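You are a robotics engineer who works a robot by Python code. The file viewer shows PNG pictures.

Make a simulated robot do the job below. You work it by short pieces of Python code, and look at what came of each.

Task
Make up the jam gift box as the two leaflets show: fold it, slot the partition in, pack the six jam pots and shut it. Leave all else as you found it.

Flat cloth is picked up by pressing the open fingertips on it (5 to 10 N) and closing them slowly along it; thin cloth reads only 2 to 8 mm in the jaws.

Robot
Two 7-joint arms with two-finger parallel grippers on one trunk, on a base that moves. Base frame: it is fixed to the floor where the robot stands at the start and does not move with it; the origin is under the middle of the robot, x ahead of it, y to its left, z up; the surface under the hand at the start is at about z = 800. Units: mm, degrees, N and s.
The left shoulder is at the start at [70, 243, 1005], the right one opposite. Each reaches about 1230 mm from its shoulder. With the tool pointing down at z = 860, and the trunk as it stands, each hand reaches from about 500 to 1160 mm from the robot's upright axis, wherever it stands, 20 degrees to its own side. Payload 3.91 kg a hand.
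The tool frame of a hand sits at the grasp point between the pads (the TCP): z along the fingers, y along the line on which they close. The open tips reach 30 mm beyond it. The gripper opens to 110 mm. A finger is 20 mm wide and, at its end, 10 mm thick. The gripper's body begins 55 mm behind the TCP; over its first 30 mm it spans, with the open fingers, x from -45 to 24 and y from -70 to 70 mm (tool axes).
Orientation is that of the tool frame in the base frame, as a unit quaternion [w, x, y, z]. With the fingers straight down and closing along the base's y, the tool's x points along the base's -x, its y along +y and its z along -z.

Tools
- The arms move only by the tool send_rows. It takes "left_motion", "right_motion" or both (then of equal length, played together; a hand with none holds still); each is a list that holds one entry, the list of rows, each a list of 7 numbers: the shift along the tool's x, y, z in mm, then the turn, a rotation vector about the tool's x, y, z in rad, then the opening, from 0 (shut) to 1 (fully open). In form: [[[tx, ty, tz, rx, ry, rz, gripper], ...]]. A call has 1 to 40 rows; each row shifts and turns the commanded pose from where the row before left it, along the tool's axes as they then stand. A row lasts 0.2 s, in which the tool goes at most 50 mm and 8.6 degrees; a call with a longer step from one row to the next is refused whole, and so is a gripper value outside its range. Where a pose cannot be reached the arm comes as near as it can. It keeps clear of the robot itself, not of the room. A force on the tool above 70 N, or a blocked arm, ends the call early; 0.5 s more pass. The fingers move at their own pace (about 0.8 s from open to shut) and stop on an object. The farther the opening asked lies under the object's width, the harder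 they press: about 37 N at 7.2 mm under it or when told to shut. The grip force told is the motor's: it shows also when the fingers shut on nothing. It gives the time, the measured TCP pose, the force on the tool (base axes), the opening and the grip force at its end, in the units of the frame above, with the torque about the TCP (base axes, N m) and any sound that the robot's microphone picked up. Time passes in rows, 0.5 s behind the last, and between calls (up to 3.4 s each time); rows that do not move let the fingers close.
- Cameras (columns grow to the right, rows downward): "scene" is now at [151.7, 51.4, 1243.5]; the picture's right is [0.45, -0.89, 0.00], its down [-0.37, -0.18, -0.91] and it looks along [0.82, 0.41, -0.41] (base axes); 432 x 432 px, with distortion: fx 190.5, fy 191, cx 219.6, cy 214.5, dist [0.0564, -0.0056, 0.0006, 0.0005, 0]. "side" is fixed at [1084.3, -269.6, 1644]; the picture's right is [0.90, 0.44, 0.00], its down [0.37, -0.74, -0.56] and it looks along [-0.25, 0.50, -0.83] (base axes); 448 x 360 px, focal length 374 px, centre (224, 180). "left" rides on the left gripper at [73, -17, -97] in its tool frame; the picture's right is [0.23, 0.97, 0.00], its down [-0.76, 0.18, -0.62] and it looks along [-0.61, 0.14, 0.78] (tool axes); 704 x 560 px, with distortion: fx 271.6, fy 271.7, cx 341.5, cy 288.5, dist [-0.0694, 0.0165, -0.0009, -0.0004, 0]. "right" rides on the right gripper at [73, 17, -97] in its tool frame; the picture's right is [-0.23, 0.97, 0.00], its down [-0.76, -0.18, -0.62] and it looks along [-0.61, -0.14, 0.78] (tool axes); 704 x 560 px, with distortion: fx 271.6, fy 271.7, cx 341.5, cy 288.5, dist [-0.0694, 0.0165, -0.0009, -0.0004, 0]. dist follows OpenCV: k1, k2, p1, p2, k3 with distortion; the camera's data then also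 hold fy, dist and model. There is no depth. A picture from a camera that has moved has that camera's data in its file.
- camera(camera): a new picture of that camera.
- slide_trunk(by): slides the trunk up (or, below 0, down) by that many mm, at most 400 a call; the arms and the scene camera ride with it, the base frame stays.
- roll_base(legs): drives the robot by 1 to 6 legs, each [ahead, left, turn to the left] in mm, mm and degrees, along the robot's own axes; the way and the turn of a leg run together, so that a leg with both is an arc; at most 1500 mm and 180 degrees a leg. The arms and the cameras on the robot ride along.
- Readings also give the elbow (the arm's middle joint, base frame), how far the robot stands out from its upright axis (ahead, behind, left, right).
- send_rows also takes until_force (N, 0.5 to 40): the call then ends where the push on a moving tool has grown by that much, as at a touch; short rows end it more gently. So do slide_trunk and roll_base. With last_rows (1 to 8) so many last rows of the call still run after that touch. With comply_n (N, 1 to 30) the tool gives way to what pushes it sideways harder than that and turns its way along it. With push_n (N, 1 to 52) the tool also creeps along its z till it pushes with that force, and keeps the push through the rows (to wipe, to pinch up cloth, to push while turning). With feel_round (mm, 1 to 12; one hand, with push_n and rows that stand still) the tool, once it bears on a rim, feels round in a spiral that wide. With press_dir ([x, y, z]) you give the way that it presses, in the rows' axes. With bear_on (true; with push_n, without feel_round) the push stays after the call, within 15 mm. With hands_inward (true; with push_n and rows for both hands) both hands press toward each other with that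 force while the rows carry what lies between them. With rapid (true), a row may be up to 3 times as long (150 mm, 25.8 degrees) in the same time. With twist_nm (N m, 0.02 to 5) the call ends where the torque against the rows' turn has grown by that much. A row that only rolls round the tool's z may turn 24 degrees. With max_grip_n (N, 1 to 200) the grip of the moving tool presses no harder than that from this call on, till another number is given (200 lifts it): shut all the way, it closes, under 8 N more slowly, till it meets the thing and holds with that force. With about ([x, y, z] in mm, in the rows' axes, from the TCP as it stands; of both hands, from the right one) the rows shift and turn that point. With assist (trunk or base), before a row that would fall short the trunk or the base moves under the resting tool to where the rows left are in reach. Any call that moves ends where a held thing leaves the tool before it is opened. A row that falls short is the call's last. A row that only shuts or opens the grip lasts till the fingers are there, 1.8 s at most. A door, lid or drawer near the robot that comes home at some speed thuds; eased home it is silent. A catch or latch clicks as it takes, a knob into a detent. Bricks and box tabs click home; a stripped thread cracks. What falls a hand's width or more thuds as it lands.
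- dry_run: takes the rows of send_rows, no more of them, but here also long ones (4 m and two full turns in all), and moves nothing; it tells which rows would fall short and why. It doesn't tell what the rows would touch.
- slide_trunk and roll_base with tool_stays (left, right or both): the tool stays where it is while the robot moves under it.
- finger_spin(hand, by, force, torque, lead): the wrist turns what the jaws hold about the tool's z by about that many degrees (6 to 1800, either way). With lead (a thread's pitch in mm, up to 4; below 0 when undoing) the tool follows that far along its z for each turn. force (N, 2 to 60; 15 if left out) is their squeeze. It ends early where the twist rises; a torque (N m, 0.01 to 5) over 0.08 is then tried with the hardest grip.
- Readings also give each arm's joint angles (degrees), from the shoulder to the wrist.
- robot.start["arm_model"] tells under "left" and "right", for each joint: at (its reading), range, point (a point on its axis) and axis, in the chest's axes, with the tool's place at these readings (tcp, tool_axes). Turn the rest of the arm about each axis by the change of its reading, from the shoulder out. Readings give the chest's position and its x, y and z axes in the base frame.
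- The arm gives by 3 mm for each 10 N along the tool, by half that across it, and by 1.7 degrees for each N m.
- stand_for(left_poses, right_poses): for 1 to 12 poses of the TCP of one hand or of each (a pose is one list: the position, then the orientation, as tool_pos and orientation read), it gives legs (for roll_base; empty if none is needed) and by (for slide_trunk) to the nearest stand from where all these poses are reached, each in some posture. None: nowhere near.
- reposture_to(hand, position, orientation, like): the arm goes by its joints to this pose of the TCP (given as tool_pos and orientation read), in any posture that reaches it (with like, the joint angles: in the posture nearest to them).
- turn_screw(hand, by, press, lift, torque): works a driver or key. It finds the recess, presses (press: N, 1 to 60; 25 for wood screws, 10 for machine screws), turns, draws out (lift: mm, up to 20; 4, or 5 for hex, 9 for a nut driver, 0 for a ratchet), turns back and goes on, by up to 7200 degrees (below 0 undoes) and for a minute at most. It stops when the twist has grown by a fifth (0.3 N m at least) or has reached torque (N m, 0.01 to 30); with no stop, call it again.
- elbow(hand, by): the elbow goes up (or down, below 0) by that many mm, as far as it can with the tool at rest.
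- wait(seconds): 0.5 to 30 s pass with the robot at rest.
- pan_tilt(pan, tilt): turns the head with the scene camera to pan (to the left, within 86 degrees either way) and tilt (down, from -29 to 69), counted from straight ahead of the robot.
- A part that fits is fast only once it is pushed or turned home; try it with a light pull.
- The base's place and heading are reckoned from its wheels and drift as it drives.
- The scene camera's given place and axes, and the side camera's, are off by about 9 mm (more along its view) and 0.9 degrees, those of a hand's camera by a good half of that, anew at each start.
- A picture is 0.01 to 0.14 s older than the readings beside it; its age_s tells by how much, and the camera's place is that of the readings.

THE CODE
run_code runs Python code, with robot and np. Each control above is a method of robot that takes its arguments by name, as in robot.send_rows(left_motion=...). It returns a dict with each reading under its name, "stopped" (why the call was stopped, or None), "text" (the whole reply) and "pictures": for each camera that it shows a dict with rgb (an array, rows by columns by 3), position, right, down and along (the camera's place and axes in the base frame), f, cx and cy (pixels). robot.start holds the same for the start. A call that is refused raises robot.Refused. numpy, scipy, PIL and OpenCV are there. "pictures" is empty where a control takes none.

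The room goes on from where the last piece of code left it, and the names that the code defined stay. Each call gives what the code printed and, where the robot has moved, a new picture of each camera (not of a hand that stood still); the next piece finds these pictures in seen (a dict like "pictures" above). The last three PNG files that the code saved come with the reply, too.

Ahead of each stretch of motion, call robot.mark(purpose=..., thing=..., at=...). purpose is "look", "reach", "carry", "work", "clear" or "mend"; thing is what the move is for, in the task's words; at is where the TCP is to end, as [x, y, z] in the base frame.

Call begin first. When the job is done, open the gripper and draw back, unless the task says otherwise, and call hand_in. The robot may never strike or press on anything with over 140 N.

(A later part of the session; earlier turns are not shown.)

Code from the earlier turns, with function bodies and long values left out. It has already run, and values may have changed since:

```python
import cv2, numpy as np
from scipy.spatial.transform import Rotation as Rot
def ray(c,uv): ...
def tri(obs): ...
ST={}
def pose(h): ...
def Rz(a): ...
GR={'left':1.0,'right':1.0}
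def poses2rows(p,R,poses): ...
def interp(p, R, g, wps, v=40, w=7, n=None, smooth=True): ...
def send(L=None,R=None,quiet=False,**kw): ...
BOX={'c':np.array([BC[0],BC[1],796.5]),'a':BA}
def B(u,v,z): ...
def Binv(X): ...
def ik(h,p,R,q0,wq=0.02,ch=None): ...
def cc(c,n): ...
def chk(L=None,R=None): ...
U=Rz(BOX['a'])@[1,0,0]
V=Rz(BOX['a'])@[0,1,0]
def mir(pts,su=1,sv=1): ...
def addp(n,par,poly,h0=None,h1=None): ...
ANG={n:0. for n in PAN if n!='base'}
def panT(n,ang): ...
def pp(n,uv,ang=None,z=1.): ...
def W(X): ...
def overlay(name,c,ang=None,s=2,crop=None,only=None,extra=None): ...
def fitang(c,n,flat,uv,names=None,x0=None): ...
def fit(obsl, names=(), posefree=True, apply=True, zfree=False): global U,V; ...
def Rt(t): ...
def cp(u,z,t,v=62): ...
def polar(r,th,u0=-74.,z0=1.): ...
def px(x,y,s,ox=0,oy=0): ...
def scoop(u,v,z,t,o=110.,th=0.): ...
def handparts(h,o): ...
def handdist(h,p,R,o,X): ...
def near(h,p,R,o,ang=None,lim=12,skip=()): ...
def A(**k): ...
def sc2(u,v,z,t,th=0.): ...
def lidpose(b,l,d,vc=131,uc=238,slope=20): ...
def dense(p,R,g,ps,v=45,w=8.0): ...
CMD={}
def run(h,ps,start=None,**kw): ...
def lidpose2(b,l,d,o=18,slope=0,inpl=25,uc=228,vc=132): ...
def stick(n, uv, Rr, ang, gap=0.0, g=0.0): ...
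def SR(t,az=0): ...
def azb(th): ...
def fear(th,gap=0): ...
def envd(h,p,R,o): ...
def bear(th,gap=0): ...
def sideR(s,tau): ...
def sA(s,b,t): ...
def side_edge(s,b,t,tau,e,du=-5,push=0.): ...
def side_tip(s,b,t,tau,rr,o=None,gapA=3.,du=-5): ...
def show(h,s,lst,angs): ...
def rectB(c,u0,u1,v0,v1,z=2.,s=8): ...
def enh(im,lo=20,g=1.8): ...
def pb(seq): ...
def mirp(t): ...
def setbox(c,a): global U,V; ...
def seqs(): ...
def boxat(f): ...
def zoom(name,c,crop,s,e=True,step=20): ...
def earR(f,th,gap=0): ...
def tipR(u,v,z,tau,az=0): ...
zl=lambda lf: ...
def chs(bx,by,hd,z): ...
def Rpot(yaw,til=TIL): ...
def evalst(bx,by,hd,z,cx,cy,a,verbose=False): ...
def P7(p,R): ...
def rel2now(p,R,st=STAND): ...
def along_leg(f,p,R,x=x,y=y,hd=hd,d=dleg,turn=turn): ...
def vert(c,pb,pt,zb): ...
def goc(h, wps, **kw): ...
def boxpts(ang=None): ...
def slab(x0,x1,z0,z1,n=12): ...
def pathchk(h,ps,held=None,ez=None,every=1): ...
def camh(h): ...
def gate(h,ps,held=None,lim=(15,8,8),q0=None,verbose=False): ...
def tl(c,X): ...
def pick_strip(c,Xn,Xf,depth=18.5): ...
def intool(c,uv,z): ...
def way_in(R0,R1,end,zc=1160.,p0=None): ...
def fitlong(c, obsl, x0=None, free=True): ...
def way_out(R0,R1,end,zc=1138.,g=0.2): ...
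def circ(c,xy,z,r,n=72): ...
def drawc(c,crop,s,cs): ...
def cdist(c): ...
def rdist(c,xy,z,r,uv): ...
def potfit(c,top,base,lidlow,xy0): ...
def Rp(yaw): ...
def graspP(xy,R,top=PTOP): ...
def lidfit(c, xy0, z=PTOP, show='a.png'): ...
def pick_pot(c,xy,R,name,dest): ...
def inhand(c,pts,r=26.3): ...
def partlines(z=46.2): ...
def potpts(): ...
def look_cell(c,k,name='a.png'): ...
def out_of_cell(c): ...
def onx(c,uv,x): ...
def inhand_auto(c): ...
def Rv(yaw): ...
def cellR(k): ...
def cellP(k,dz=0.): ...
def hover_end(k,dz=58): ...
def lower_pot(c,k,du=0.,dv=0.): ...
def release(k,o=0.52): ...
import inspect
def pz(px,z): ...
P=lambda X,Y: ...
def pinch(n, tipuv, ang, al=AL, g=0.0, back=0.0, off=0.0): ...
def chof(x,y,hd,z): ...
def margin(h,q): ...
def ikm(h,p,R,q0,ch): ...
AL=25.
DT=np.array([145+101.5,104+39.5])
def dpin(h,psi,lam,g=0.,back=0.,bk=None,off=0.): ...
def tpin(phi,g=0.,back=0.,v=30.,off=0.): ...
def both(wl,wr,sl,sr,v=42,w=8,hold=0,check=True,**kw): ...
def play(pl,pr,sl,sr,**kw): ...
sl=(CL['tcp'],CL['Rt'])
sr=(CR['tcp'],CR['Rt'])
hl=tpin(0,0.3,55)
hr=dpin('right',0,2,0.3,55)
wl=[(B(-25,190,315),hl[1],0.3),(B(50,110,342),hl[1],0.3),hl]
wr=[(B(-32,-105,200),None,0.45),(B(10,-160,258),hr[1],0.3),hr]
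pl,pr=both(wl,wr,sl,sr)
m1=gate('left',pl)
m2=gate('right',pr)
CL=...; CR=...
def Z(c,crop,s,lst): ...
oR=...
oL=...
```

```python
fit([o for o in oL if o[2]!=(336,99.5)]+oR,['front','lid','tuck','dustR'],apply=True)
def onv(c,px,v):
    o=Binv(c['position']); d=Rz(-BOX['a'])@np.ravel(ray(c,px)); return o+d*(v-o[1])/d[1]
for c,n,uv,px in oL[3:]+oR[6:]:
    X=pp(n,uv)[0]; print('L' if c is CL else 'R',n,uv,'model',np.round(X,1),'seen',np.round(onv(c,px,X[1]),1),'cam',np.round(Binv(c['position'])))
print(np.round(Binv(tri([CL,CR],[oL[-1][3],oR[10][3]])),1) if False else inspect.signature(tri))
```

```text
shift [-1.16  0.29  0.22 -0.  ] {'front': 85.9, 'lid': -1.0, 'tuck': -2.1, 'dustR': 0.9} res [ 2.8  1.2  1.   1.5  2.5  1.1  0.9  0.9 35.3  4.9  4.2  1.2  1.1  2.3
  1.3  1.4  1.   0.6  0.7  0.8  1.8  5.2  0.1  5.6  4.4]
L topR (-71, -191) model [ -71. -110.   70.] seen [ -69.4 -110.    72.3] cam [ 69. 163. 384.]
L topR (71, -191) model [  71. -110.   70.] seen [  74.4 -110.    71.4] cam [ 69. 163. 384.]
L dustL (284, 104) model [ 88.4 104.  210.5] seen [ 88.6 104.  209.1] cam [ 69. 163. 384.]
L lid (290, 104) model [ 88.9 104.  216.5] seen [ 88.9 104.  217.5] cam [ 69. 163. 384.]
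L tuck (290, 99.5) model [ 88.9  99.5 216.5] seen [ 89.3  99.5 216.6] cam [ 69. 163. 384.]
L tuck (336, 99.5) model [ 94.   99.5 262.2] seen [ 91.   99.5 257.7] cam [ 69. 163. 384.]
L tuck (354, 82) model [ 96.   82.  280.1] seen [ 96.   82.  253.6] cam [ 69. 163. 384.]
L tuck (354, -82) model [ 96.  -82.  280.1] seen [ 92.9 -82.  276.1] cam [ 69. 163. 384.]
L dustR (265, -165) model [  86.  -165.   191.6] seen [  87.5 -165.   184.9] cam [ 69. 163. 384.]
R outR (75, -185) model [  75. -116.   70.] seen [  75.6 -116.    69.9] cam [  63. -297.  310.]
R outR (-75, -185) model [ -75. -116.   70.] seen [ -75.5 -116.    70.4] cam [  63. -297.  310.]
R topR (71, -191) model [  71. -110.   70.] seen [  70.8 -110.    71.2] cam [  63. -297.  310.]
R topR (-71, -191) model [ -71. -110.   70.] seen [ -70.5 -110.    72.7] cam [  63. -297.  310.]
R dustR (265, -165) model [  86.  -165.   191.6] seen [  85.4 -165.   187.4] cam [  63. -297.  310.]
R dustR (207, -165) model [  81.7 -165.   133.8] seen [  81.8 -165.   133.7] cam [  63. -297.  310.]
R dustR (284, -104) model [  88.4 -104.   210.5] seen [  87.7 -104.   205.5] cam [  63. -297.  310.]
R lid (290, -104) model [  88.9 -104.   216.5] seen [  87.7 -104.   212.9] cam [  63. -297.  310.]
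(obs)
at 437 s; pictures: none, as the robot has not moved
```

```python
fit([o for o in oL if o[2] not in((336,99.5),(354,82))]+oR,['front','lid','tuck','dustR'],apply=True); print(BOX,{k:round(float(ANG[k]),1) for k in('front','back','lid','tuck','dustL','dustR')})
ANG['tuck']=0.; DT=np.array([145+98.5,104+39.])
g=tpin(0); sl=(CL['tcp'],CL['Rt']); print(np.round(Binv(g[0]),1),np.round(Binv(sl[0]),1))
robot.mark(purpose='reach',thing='tuck flap of the lid',at=np.round(g[0]).tolist())
r=run('left',[tpin(0,0.3,46),tpin(0,0.26,28),tpin(0,0.2,10),tpin(0,0.14,2),tpin(0,0.1,0),tpin(0,0.,0),tpin(0,0.,0)],start=sl,max_grip_n=200)
CL=camh('left'); overlay('b.png',CL,s=2,crop=(0,0,704,400)); print(np.round(Binv(CL['tcp']),1))
```

```text
shift [ 0.07 -0.19  0.02 -0.  ] {'front': 85.8, 'lid': -1.0, 'tuck': 0.4, 'dustR': 1.0} res [2.5 1.1 0.9 1.3 2.5 1.5 0.5 0.9 4.1 4.3 1.4 1.  2.2 1.2 1.6 1.2 0.5 0.7
 1.  2.  5.  0.2 5.5 4.4]
{'c': array([702.39, 588.2 , 801.  ]), 'a': np.float64(10.80132084063391)} {'front': 85.8, 'back': 86.7, 'lid': -1.0, 'tuck': 0.4, 'dustL': 3.0, 'dustR': 1.0}
[ 93.6  42.7 279.5] [ 84.9  60.8 328.2]
t=439.2 stopped=None
 left p=[785.1, 649.7, 1081.1] z=[0.011, -0.429, -0.903] y=[0.979, 0.187, -0.077] F=[0.5, -1.8, -0.4] M=[0.01, -0.1, 0.02] open=1.9 gf=36.8 J=[82.0, 35.0, -97.5, 92.6, 101.1, -59.4, -37.0] el=[415.0, 1069.8, 1364.5]
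 right p=[818.1, 427.2, 1052.4] z=[-0.1, 0.413, -0.905] y=[-0.982, -0.185, 0.024] F=[0.6, -0.4, -0.5] M=[0.0, -0.03, -0.02] open=33.5 gf=0.1 J=[77.9, 46.8, -95.1, 95.5, 99.2, -59.1, -46.9] el=[555.3, -57.8, 1350.3]
 # left_mean force: [0.69, -0.86, 0.55]
 # right_mean force: [-0.2, -0.17, -0.16]
 # left joints allow a turn about the tool's z of: [130.0, -240.0]
 # stops so far: 1, the hardest at 118 N
[ 93.   44.4 280.3]
at 439 s; pictures: scene, left, side, b.png
```

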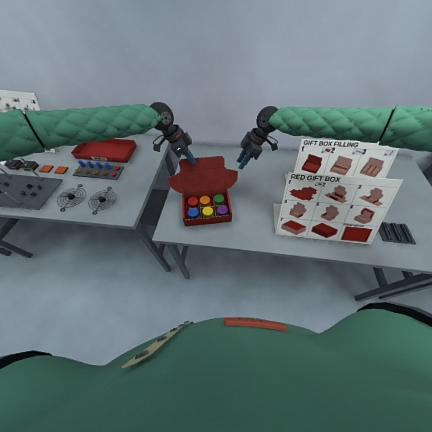

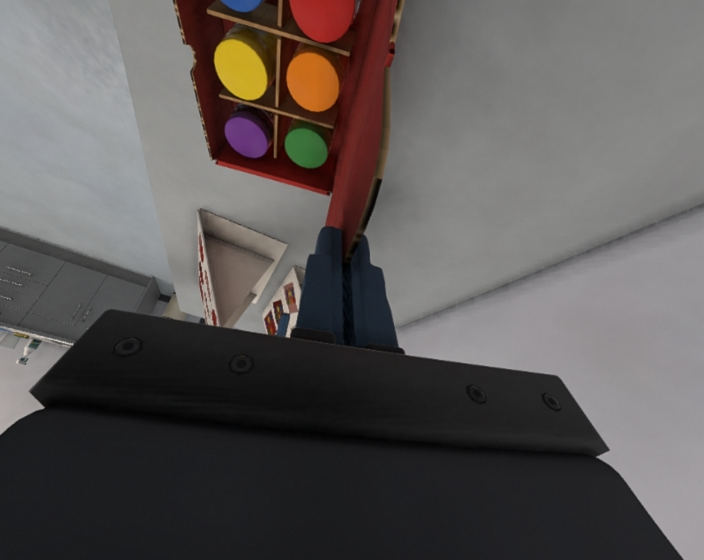

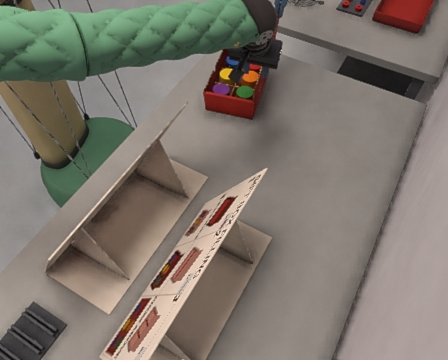

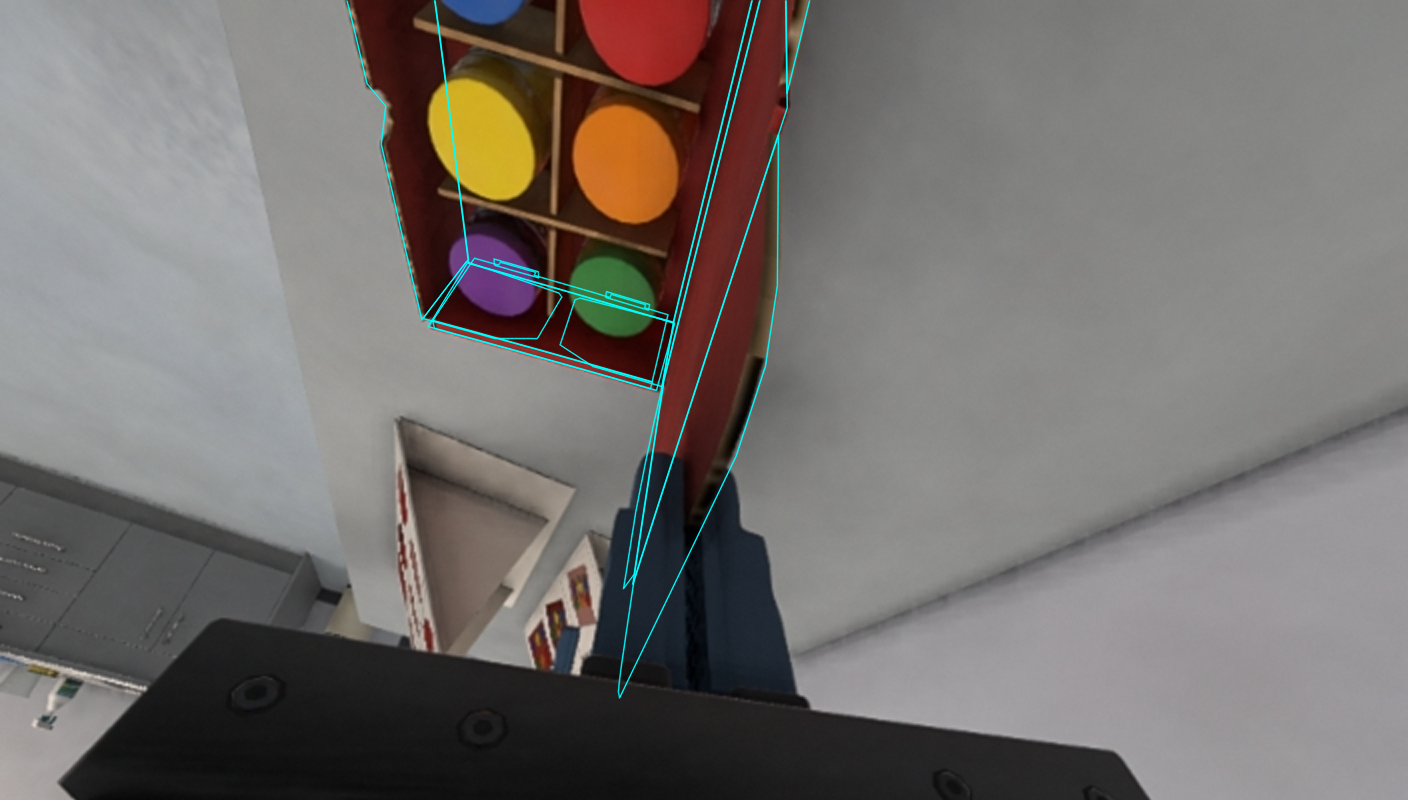

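```python
def rotab(st,a,d,ang):
    Ri=Rot.from_rotvec(np.array(d)/np.linalg.norm(d)*np.radians(ang)).as_matrix(); return (a+Ri@(st[0]-a),Ri@st[1])
sl=(CL['tcp'],CL['Rt']); T0=sl; CRE=W(pp('lid',(290,0)))[0]
angs=[2,6,12,19,26,33.5,41,48.5,56,63.5,71,78.5,85.5,92,97,100,101]
ps=[(*rotab(T0,CRE,-V,a),0.) for a in angs]
q=ST['left_joint angles']
for p,R,g in ps[::4]: q,e=ik('left',p,R,q); print(np.round(Binv(p)),np.round(q),round(e,1),near('left',p,R,2,lim=15,skip=('tuck',)),envd('left',p,R,2))
robot.mark(purpose='work',thing='fold the tuck flap of the lid',at=np.round(ps[-1][0]).tolist())
r=run('left',ps,start=sl); CL=camh('left'); CR=camh('right'); overlay('b.png',CL,A(tuck=100),s=2,crop=(0,0,704,400)); overlay('a.png',CR,A(tuck=100),s=2,crop=(0,0,704,400))
```

```text
[ 91.  44. 280.] [ 82.  35. -98.  93. 100. -58. -37.] 0.0 [] (('cam', 309), ('tip-', 387))
[ 65.  44. 276.] [ 78.  40. -96. 106.  65. -48. -22.] 0.0 [] (('cam', 300), ('body', 379))
[ 38.  44. 256.] [ 61.  43. -87. 115.  15. -47.  -7.] 0.0 [] (('cam', 264), ('body', 370))
[ 26.  44. 226.] [ 46.  42. -82. 112. -35. -45.   7.] 0.0 [] (('cam', 222), ('body', 363))
[ 25.  44. 208.] [ 42.  40. -83. 107. -62. -47.  20.] 0.0 [] (('cam', 194), ('body', 364))
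t=443.7 stopped=None
 left p=[718.6, 637.7, 1009.7] z=[0.964, -0.25, 0.092] y=[-0.1, -0.021, 0.995] F=[-2.0, 1.2, -0.3] M=[-0.01, 0.48, -0.3] open=2.0 gf=36.9 J=[46.8, 40.9, -88.3, 107.6, -60.3, -50.1, 21.3] el=[267.6, 1090.8, 1149.0]
 right p=[818.8, 428.2, 1053.0] z=[-0.098, 0.412, -0.906] y=[-0.982, -0.185, 0.022] F=[0.3, -0.1, 0.3] M=[0.01, -0.02, -0.01] open=33.5 gf=0.0 J=[77.7, 46.6, -95.1, 95.1, 99.2, -58.9, -47.2] el=[556.7, -56.2, 1353.6]
 # left joints allow a turn about the tool's z of: [220.0, -330.0]
 # stops so far: 1, the hardest at 118 N
at 444 s; pictures: scene, left, side, b.png, a.png
```

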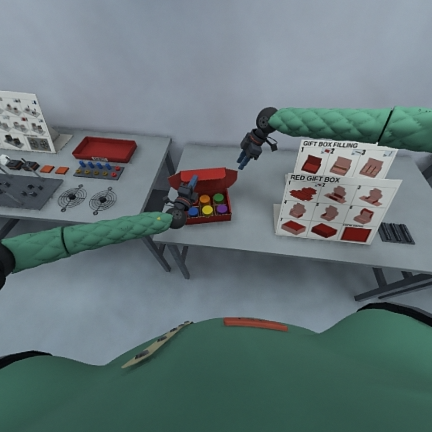

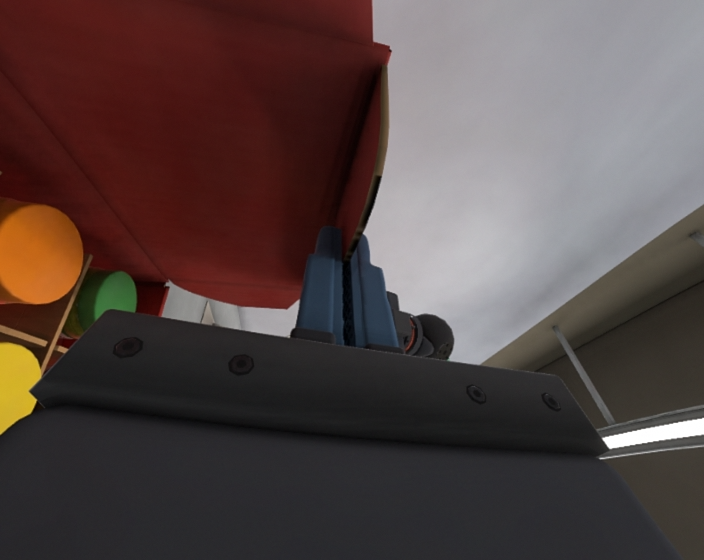

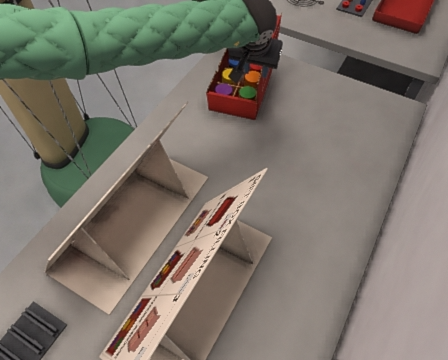

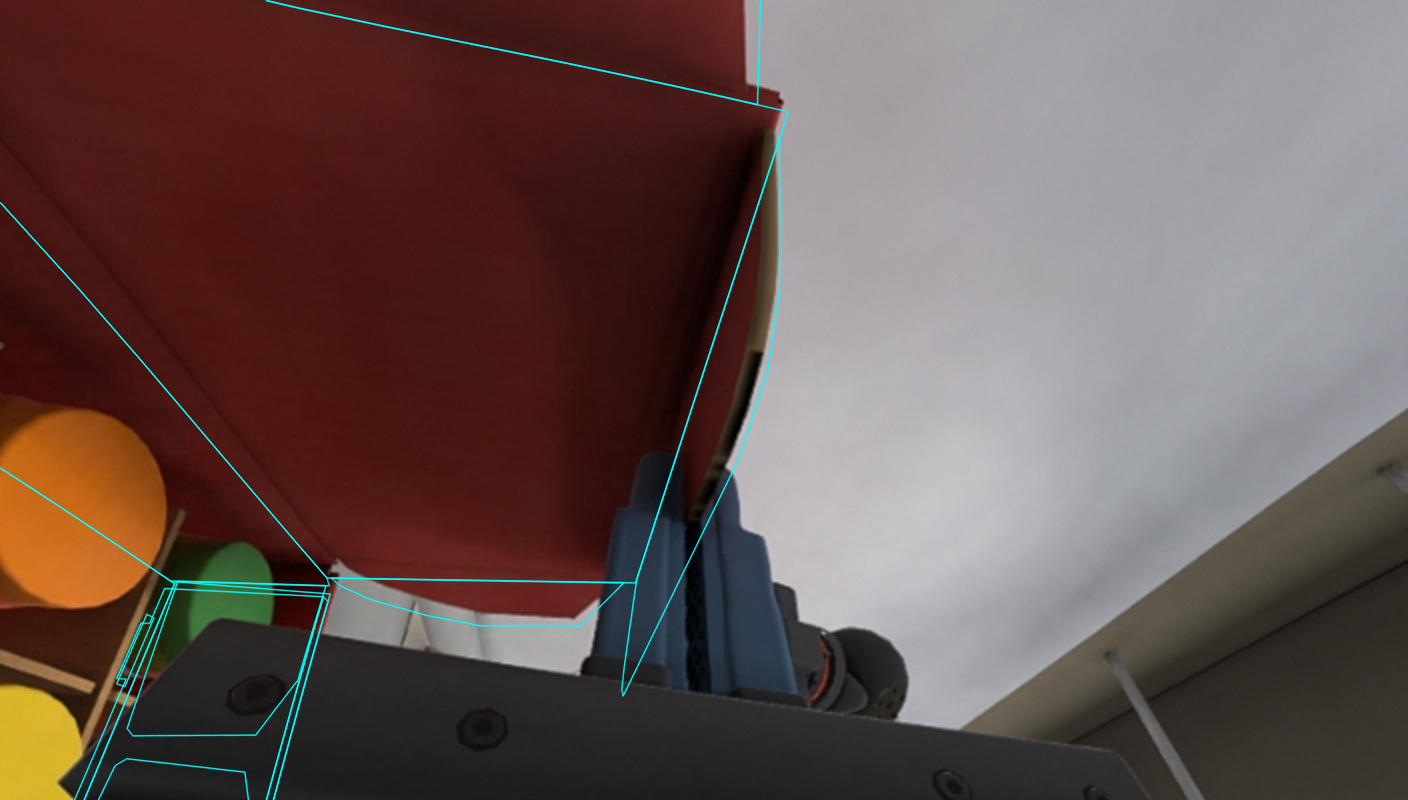

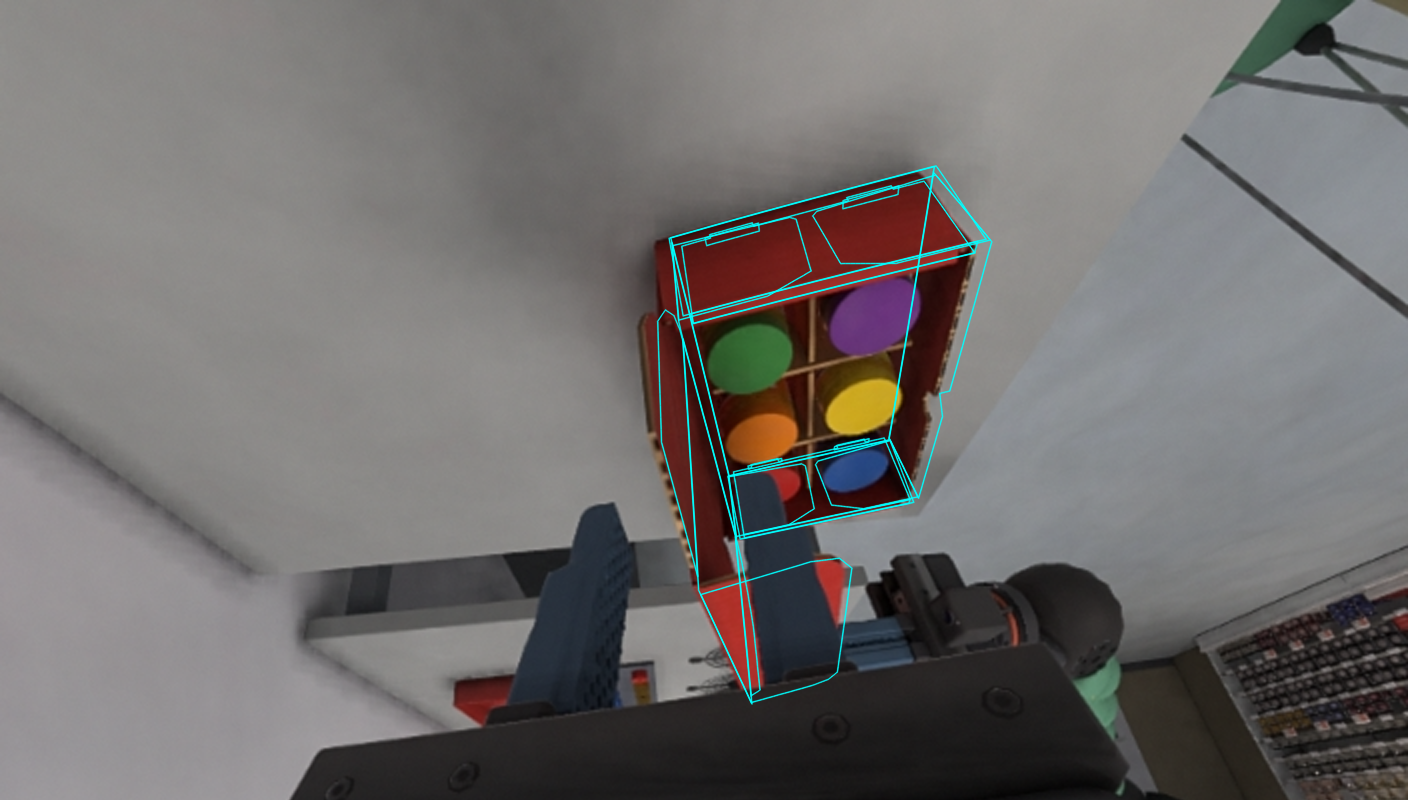

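```python
zoom('a.png',CR,(300,70,520,350),4); print(robot.wait(seconds=0.5)['text'] if False else '')
```

```text
at 444 s; pictures: a.png
```

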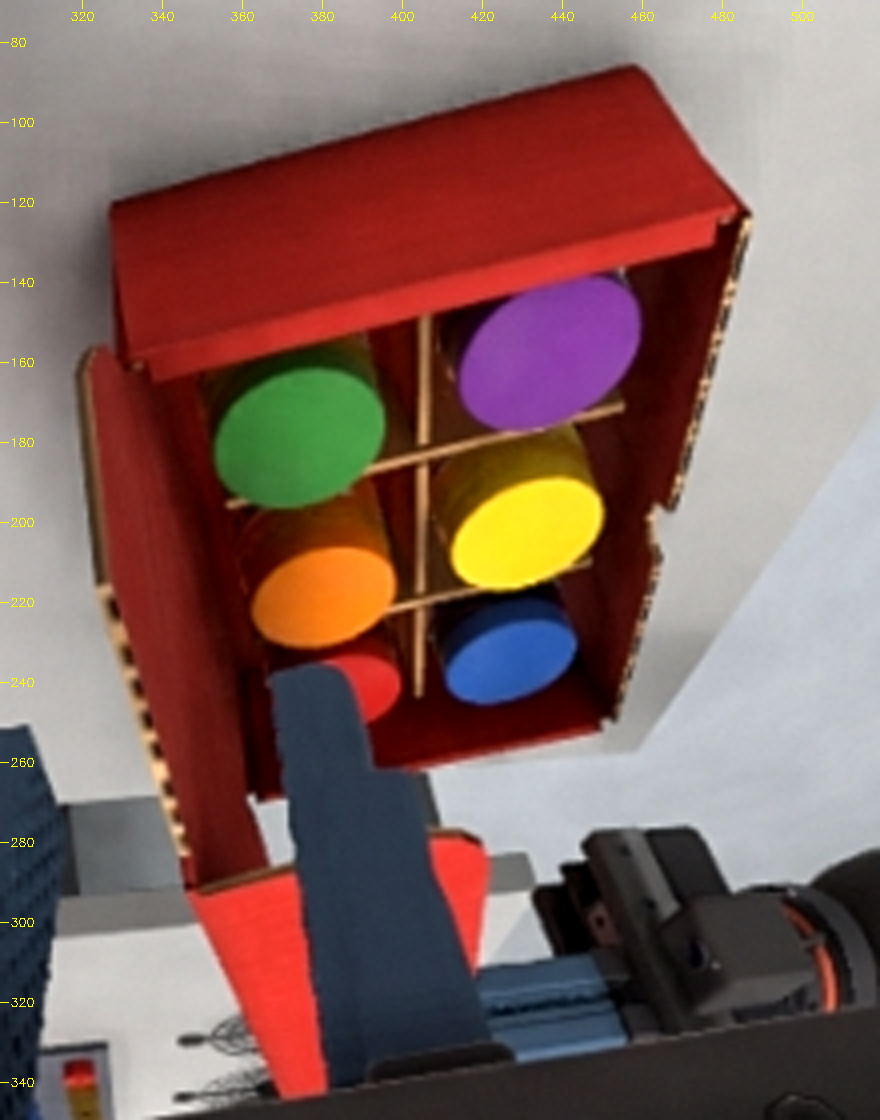

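```python
oR=Z(CR,(300,70),4,[('front',(-142,-113),(747,215)),('front',(-142,-12),(670,510)),('front',(-142,12),(657,553)),('front',(-142,113),(614,721)),('outR',(75,-116),(110,208)),('outR',(-75,-116),(639,66)),('outR',(75,-185),(128,361)),('outR',(-75,-185),(736,207)),('topR',(71,-191),(153,379)),('topR',(-71,-191),(714,242)),('dustR',(261,-165),(104,587)),('dustR',(207,-165),(84,370)),('dustR',(280,-104),(184,856)),('lid',(287.5,-104),(191,889))])
fit(oR,['front','lid','dustR'],apply=False); fit(oR,['back','lid','dustR'],apply=False); fit(oR,['lid','dustR'],apply=False,zfree=True)
print(np.round(Binv(CL['tcp']),1), np.round(Binv(ps[-1][0]),1))
```

```text
shift [ 9.28  2.16 -0.32 -0.  ] {'front': 85.4, 'lid': 2.1, 'dustR': 0.4} res [0.2 0.2 1.7 0.3 1.  0.7 1.  1.  0.9 1.3 0.7 0.2 0.8 0.6]
shift [ 9.    2.11 -0.24 -0.  ] {'back': 85.3, 'lid': 4.2, 'dustR': 1.1} res [0.2 0.1 1.7 0.3 0.9 0.9 1.2 0.8 0.8 1.4 0.8 0.4 0.7 0.6]
shift [ 8.67  2.57 -0.2  -0.67] {'lid': 1.9, 'dustR': 0.4} res [0.4 0.2 1.6 0.1 0.7 0.7 1.4 0.9 0.9 1.5 0.7 0.4 0.6 0.4]
[ 24.5  45.4 208.4] [ 25.4  44.4 208.4]
at 444 s; pictures: none, as the robot has not moved
```

```python
fit(oR,['front','lid','dustR'],apply=True)
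sl=(CL['tcp'],CL['Rt']); T1=sl
ps=[]
for a,f in ((2,.05),(7,.2),(14,.4),(21.5,.6),(29,.75),(36,.9),(41,1),(43,1),(43,1),(43,1)):
    p,R=rotab(T1,CRE,-V,-a); ps.append((p+U*7*f,R,0.))
r=run('left',ps,start=sl); CL=camh('left'); CR=camh('right'); overlay('a.png',CR,A(tuck=58,lid=-0.7),s=2,crop=(0,0,704,400))
```

```text
shift [ 9.28  2.16 -0.32 -0.  ] {'front': 85.4, 'lid': 2.1, 'dustR': 0.4} res [0.2 0.2 1.7 0.3 1.  0.7 1.  1.  0.9 1.3 0.7 0.2 0.8 0.6]
t=446.4 stopped=None
 left p=[737.6, 640.9, 1056.1] z=[0.789, -0.28, -0.547] y=[0.592, 0.104, 0.799] F=[-1.0, -1.0, 0.1] M=[-0.18, 0.28, -0.21] open=1.9 gf=37.2 J=[67.9, 43.1, -95.5, 115.0, 10.9, -46.4, 0.3] el=[336.1, 1119.4, 1277.7]
 right p=[819.7, 427.1, 1053.3] z=[-0.098, 0.412, -0.906] y=[-0.982, -0.185, 0.022] F=[-0.4, -0.7, 0.6] M=[0.0, -0.02, 0.01] open=33.5 gf=0.0 J=[77.7, 46.7, -95.1, 95.3, 99.2, -58.9, -47.1] el=[554.9, -60.1, 1354.9]
 # left_mean force: [-0.05, -0.1, -0.02]
 # right_mean force: [0.25, -0.09, 0.19]
 # left joints allow a turn about the tool's z of: [230.0, -260.0]
 # stops so far: 1, the hardest at 118 N
at 446 s; pictures: scene, left, side, a.png
```

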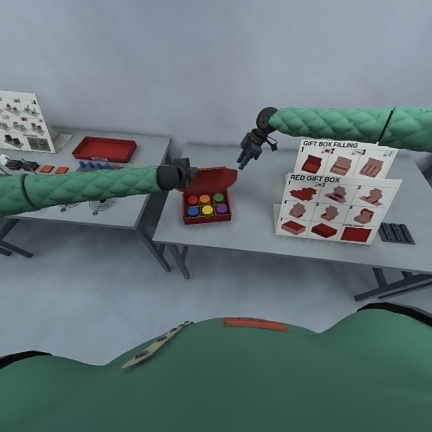

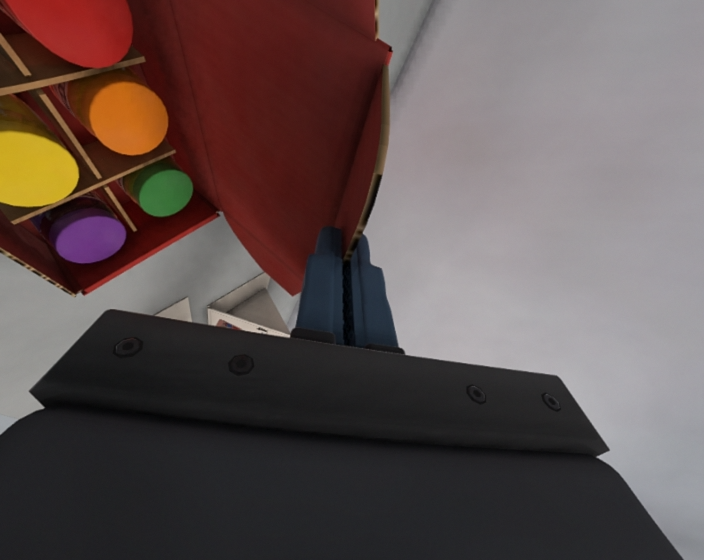

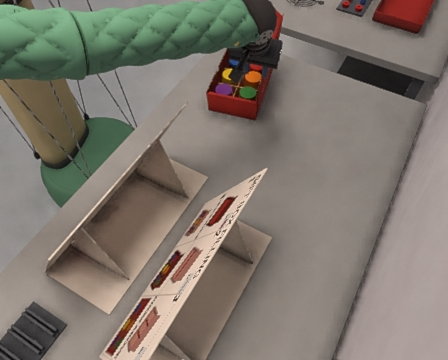

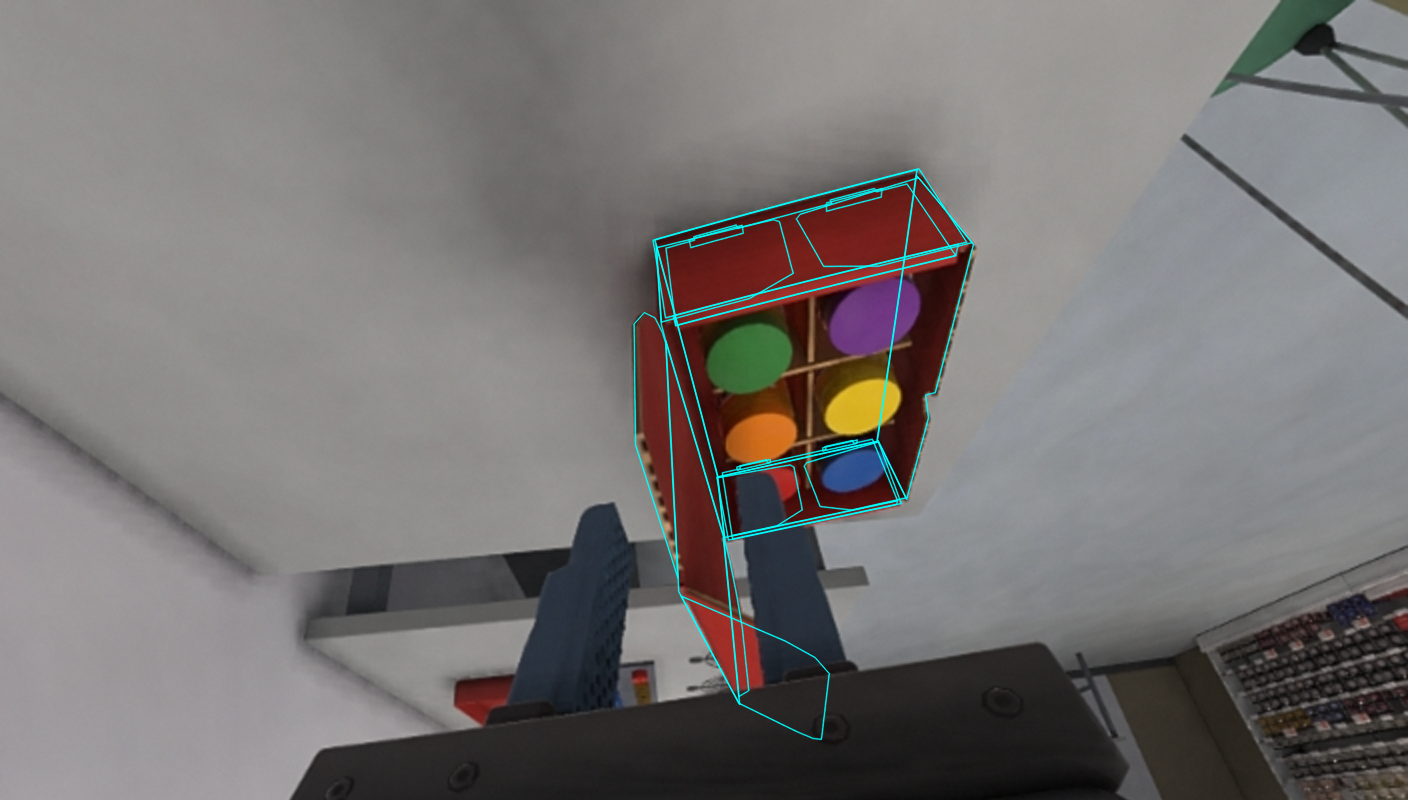

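```python
sl=(CL['tcp'],CL['Rt']); p0,R0=sl
robot.mark(purpose='clear',thing='tuck flap of the lid',at=np.round(p0-R0[:,2]*48).tolist())
r=run('left',[(p0,R0,0.06),(p0,R0,0.14),(p0,R0,0.22),(p0-R0[:,2]*6,R0,0.28),(p0-R0[:,2]*24,R0,0.3),(p0-R0[:,2]*42,R0,0.3),(p0-R0[:,2]*48,R0,0.3)],start=sl)
CL=camh('left'); CR=camh('right'); overlay('a.png',CR,A(tuck=58,lid=-0.7),s=2,crop=(0,0,704,400)); overlay('b.png',CL,A(tuck=58,lid=-0.7),s=2,crop=(0,0,704,400))
```

```text
t=449.7 stopped=None
 left p=[699.1, 653.0, 1081.6] z=[0.794, -0.281, -0.539] y=[0.584, 0.108, 0.804] F=[1.3, -0.3, -0.3] M=[0.0, 0.03, 0.01] open=32.6 gf=0.0 J=[68.7, 46.9, -95.7, 121.3, 10.3, -48.7, 1.1] el=[307.7, 1138.4, 1293.8]
 right p=[819.6, 427.5, 1053.3] z=[-0.098, 0.412, -0.906] y=[-0.982, -0.185, 0.022] F=[0.1, 0.8, 0.2] M=[0.01, -0.05, 0.02] open=33.5 gf=0.0 J=[77.8, 46.7, -95.1, 95.2, 99.3, -59.0, -47.1] el=[556.4, -59.1, 1352.5]
 # left joints allow a turn about the tool's z of: [230.0, -260.0]
 # stops so far: 1, the hardest at 118 N
at 450 s; pictures: scene, left, side, a.png, b.png
```

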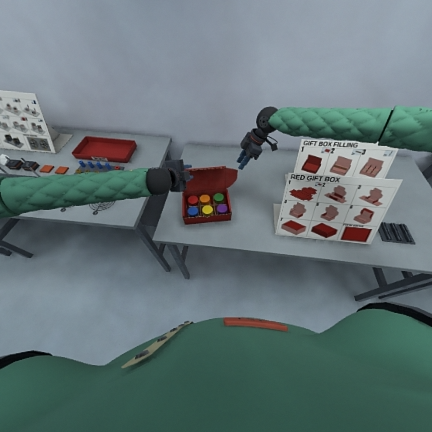

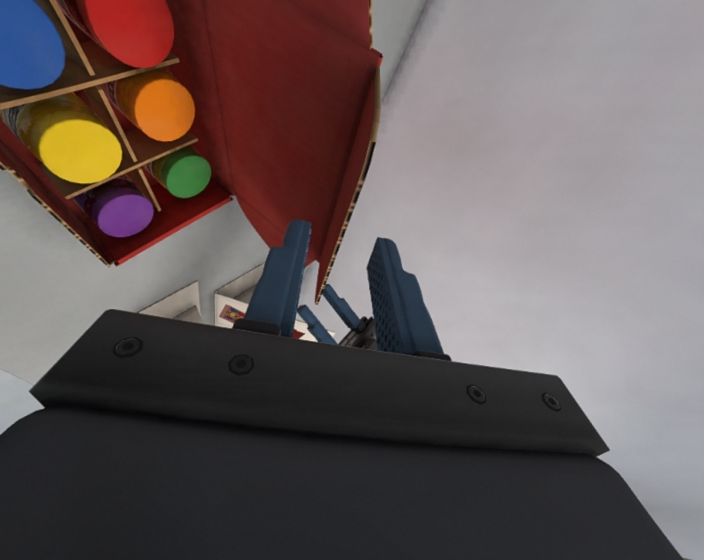

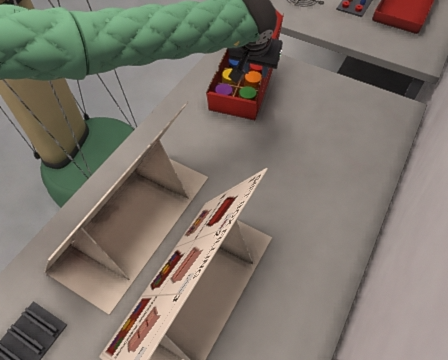

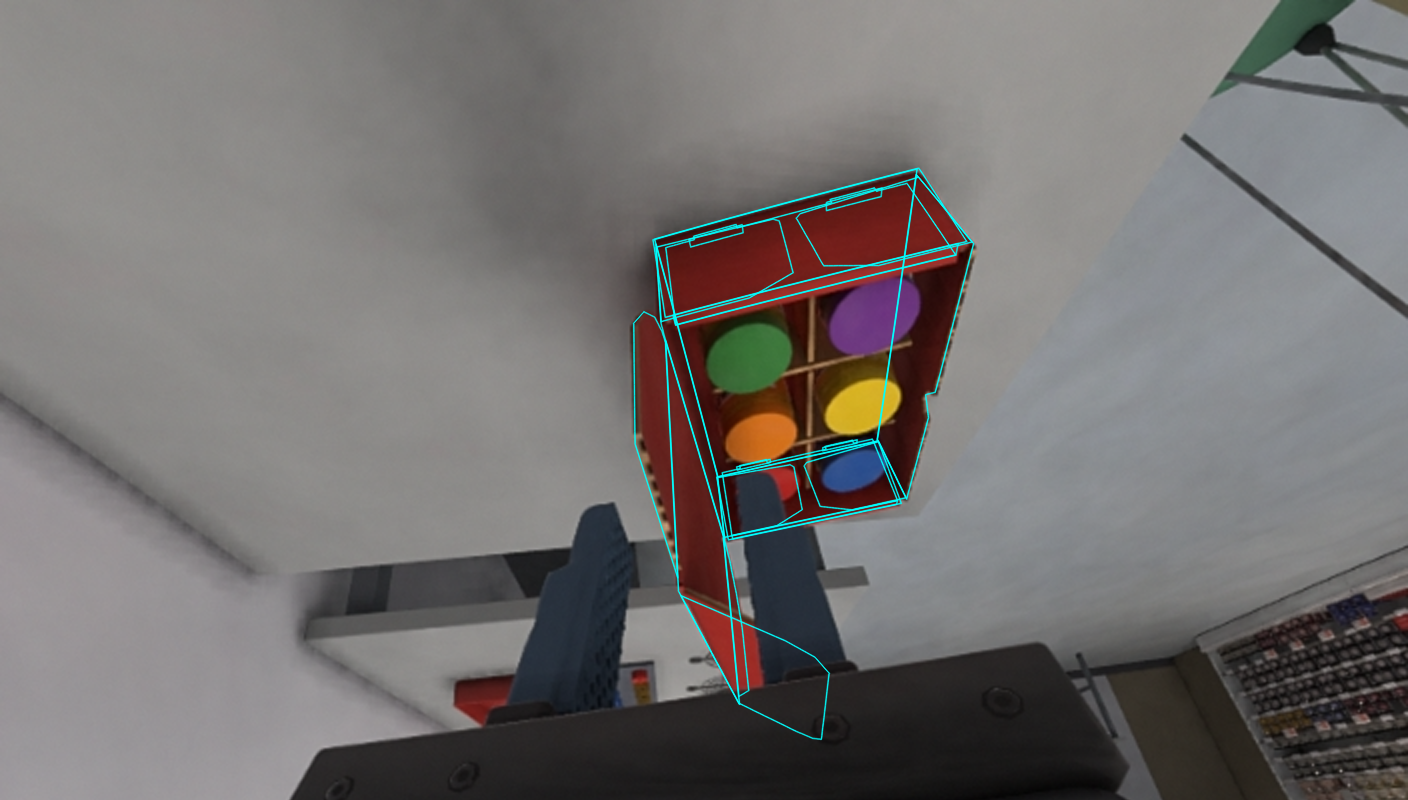

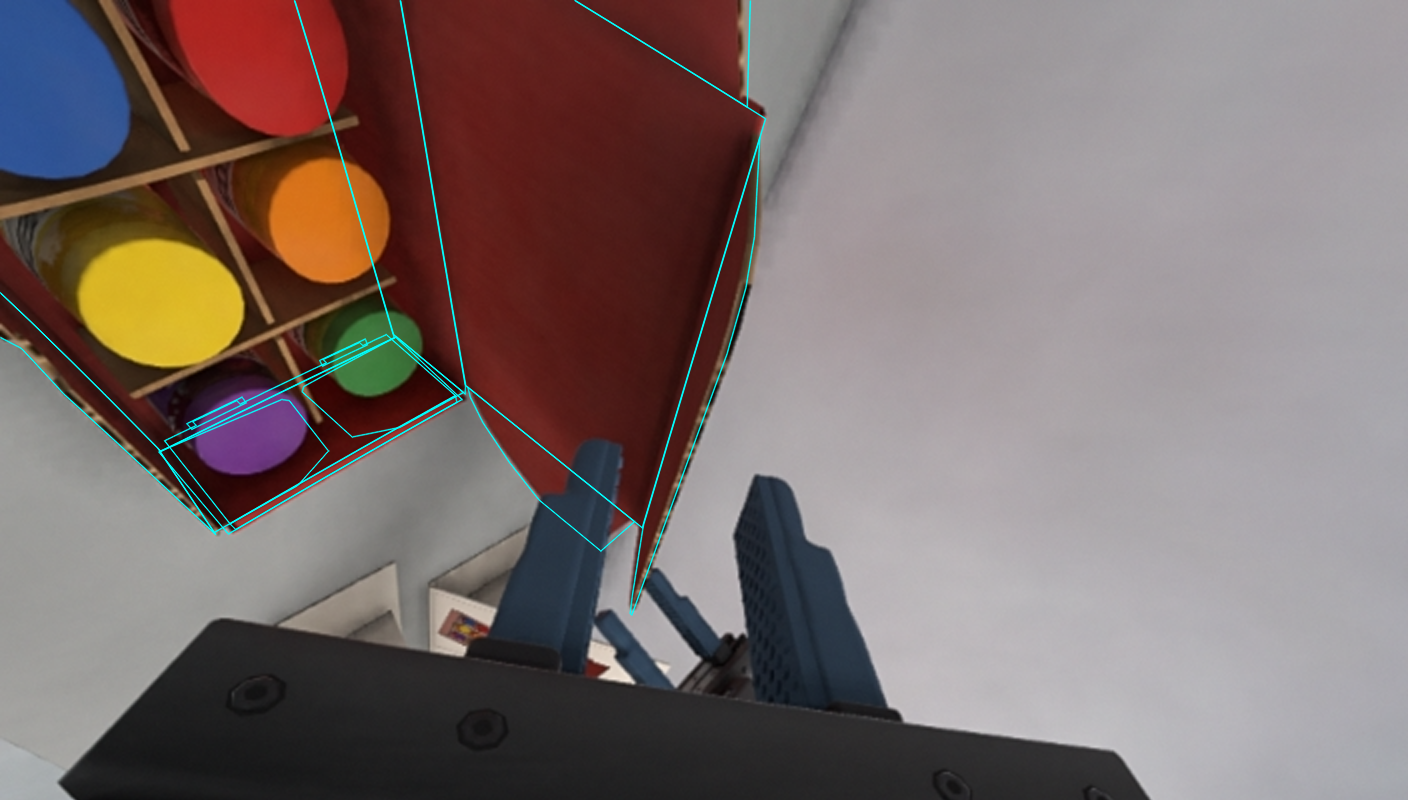

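```python
ANG.update(tuck=58.,lid=-0.7); sl=(CL['tcp'],CL['Rt']); print(np.round(Binv(sl[0])))
hl=dpin('left',3,-0.7,0.3,50)
from scipy.spatial.transform import Slerp
mixR=lambda Ra,Rb,t: Slerp([0,1],Rot.from_matrix(np.array([Ra,Rb])))(t).as_matrix()
wl=[(B(5,135,292),mixR(sl[1],hl[1],0.35),0.3),(B(55,180,282),mixR(sl[1],hl[1],0.75),0.3),(B(86,182,262),hl[1],0.3),hl]
ps=interp(*sl,0.3,wl,v=42,w=8); m=gate('left',ps)
if m['handB']>12:
    robot.mark(purpose='reach',thing='left dust flap of the lid',at=np.round(dpin('left',3,-0.7)[0]).tolist())
    r=goc('left',wl,start=sl); CL=camh('left'); CR=camh('right'); overlay('b.png',CL,s=2,crop=(0,0,704,400)); zoom('a.png',CL,(180,60,400,330),4)
```

```text
[ -3.  64. 280.]
10 {'heldL': 999, 'heldB': 999, 'handL': 401, 'handB': 21, 'arm': 475} [ 79.  44. -98.  91. 103. -58. -46.]
t=452.2 stopped=None
 left p=[765.4, 779.5, 1046.9] z=[0.037, -0.417, -0.908] y=[0.971, 0.231, -0.067] F=[0.4, -0.6, -0.1] M=[-0.01, 0.02, 0.04] open=32.6 gf=0.1 J=[83.4, 43.9, -103.8, 92.3, 105.0, -55.4, -46.1] el=[357.3, 1127.3, 1387.4]
 right p=[819.2, 427.8, 1052.5] z=[-0.097, 0.411, -0.906] y=[-0.983, -0.185, 0.021] F=[1.2, 0.0, -0.4] M=[-0.01, 0.02, 0.01] open=33.5 gf=0.0 J=[77.6, 46.7, -95.2, 95.3, 99.0, -58.8, -47.1] el=[553.6, -58.1, 1354.0]
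 # left joints allow a turn about the tool's z of: [120.0, -240.0]
 # stops so far: 1, the hardest at 118 N
at 452 s; pictures: scene, left, side, b.png, a.png
```

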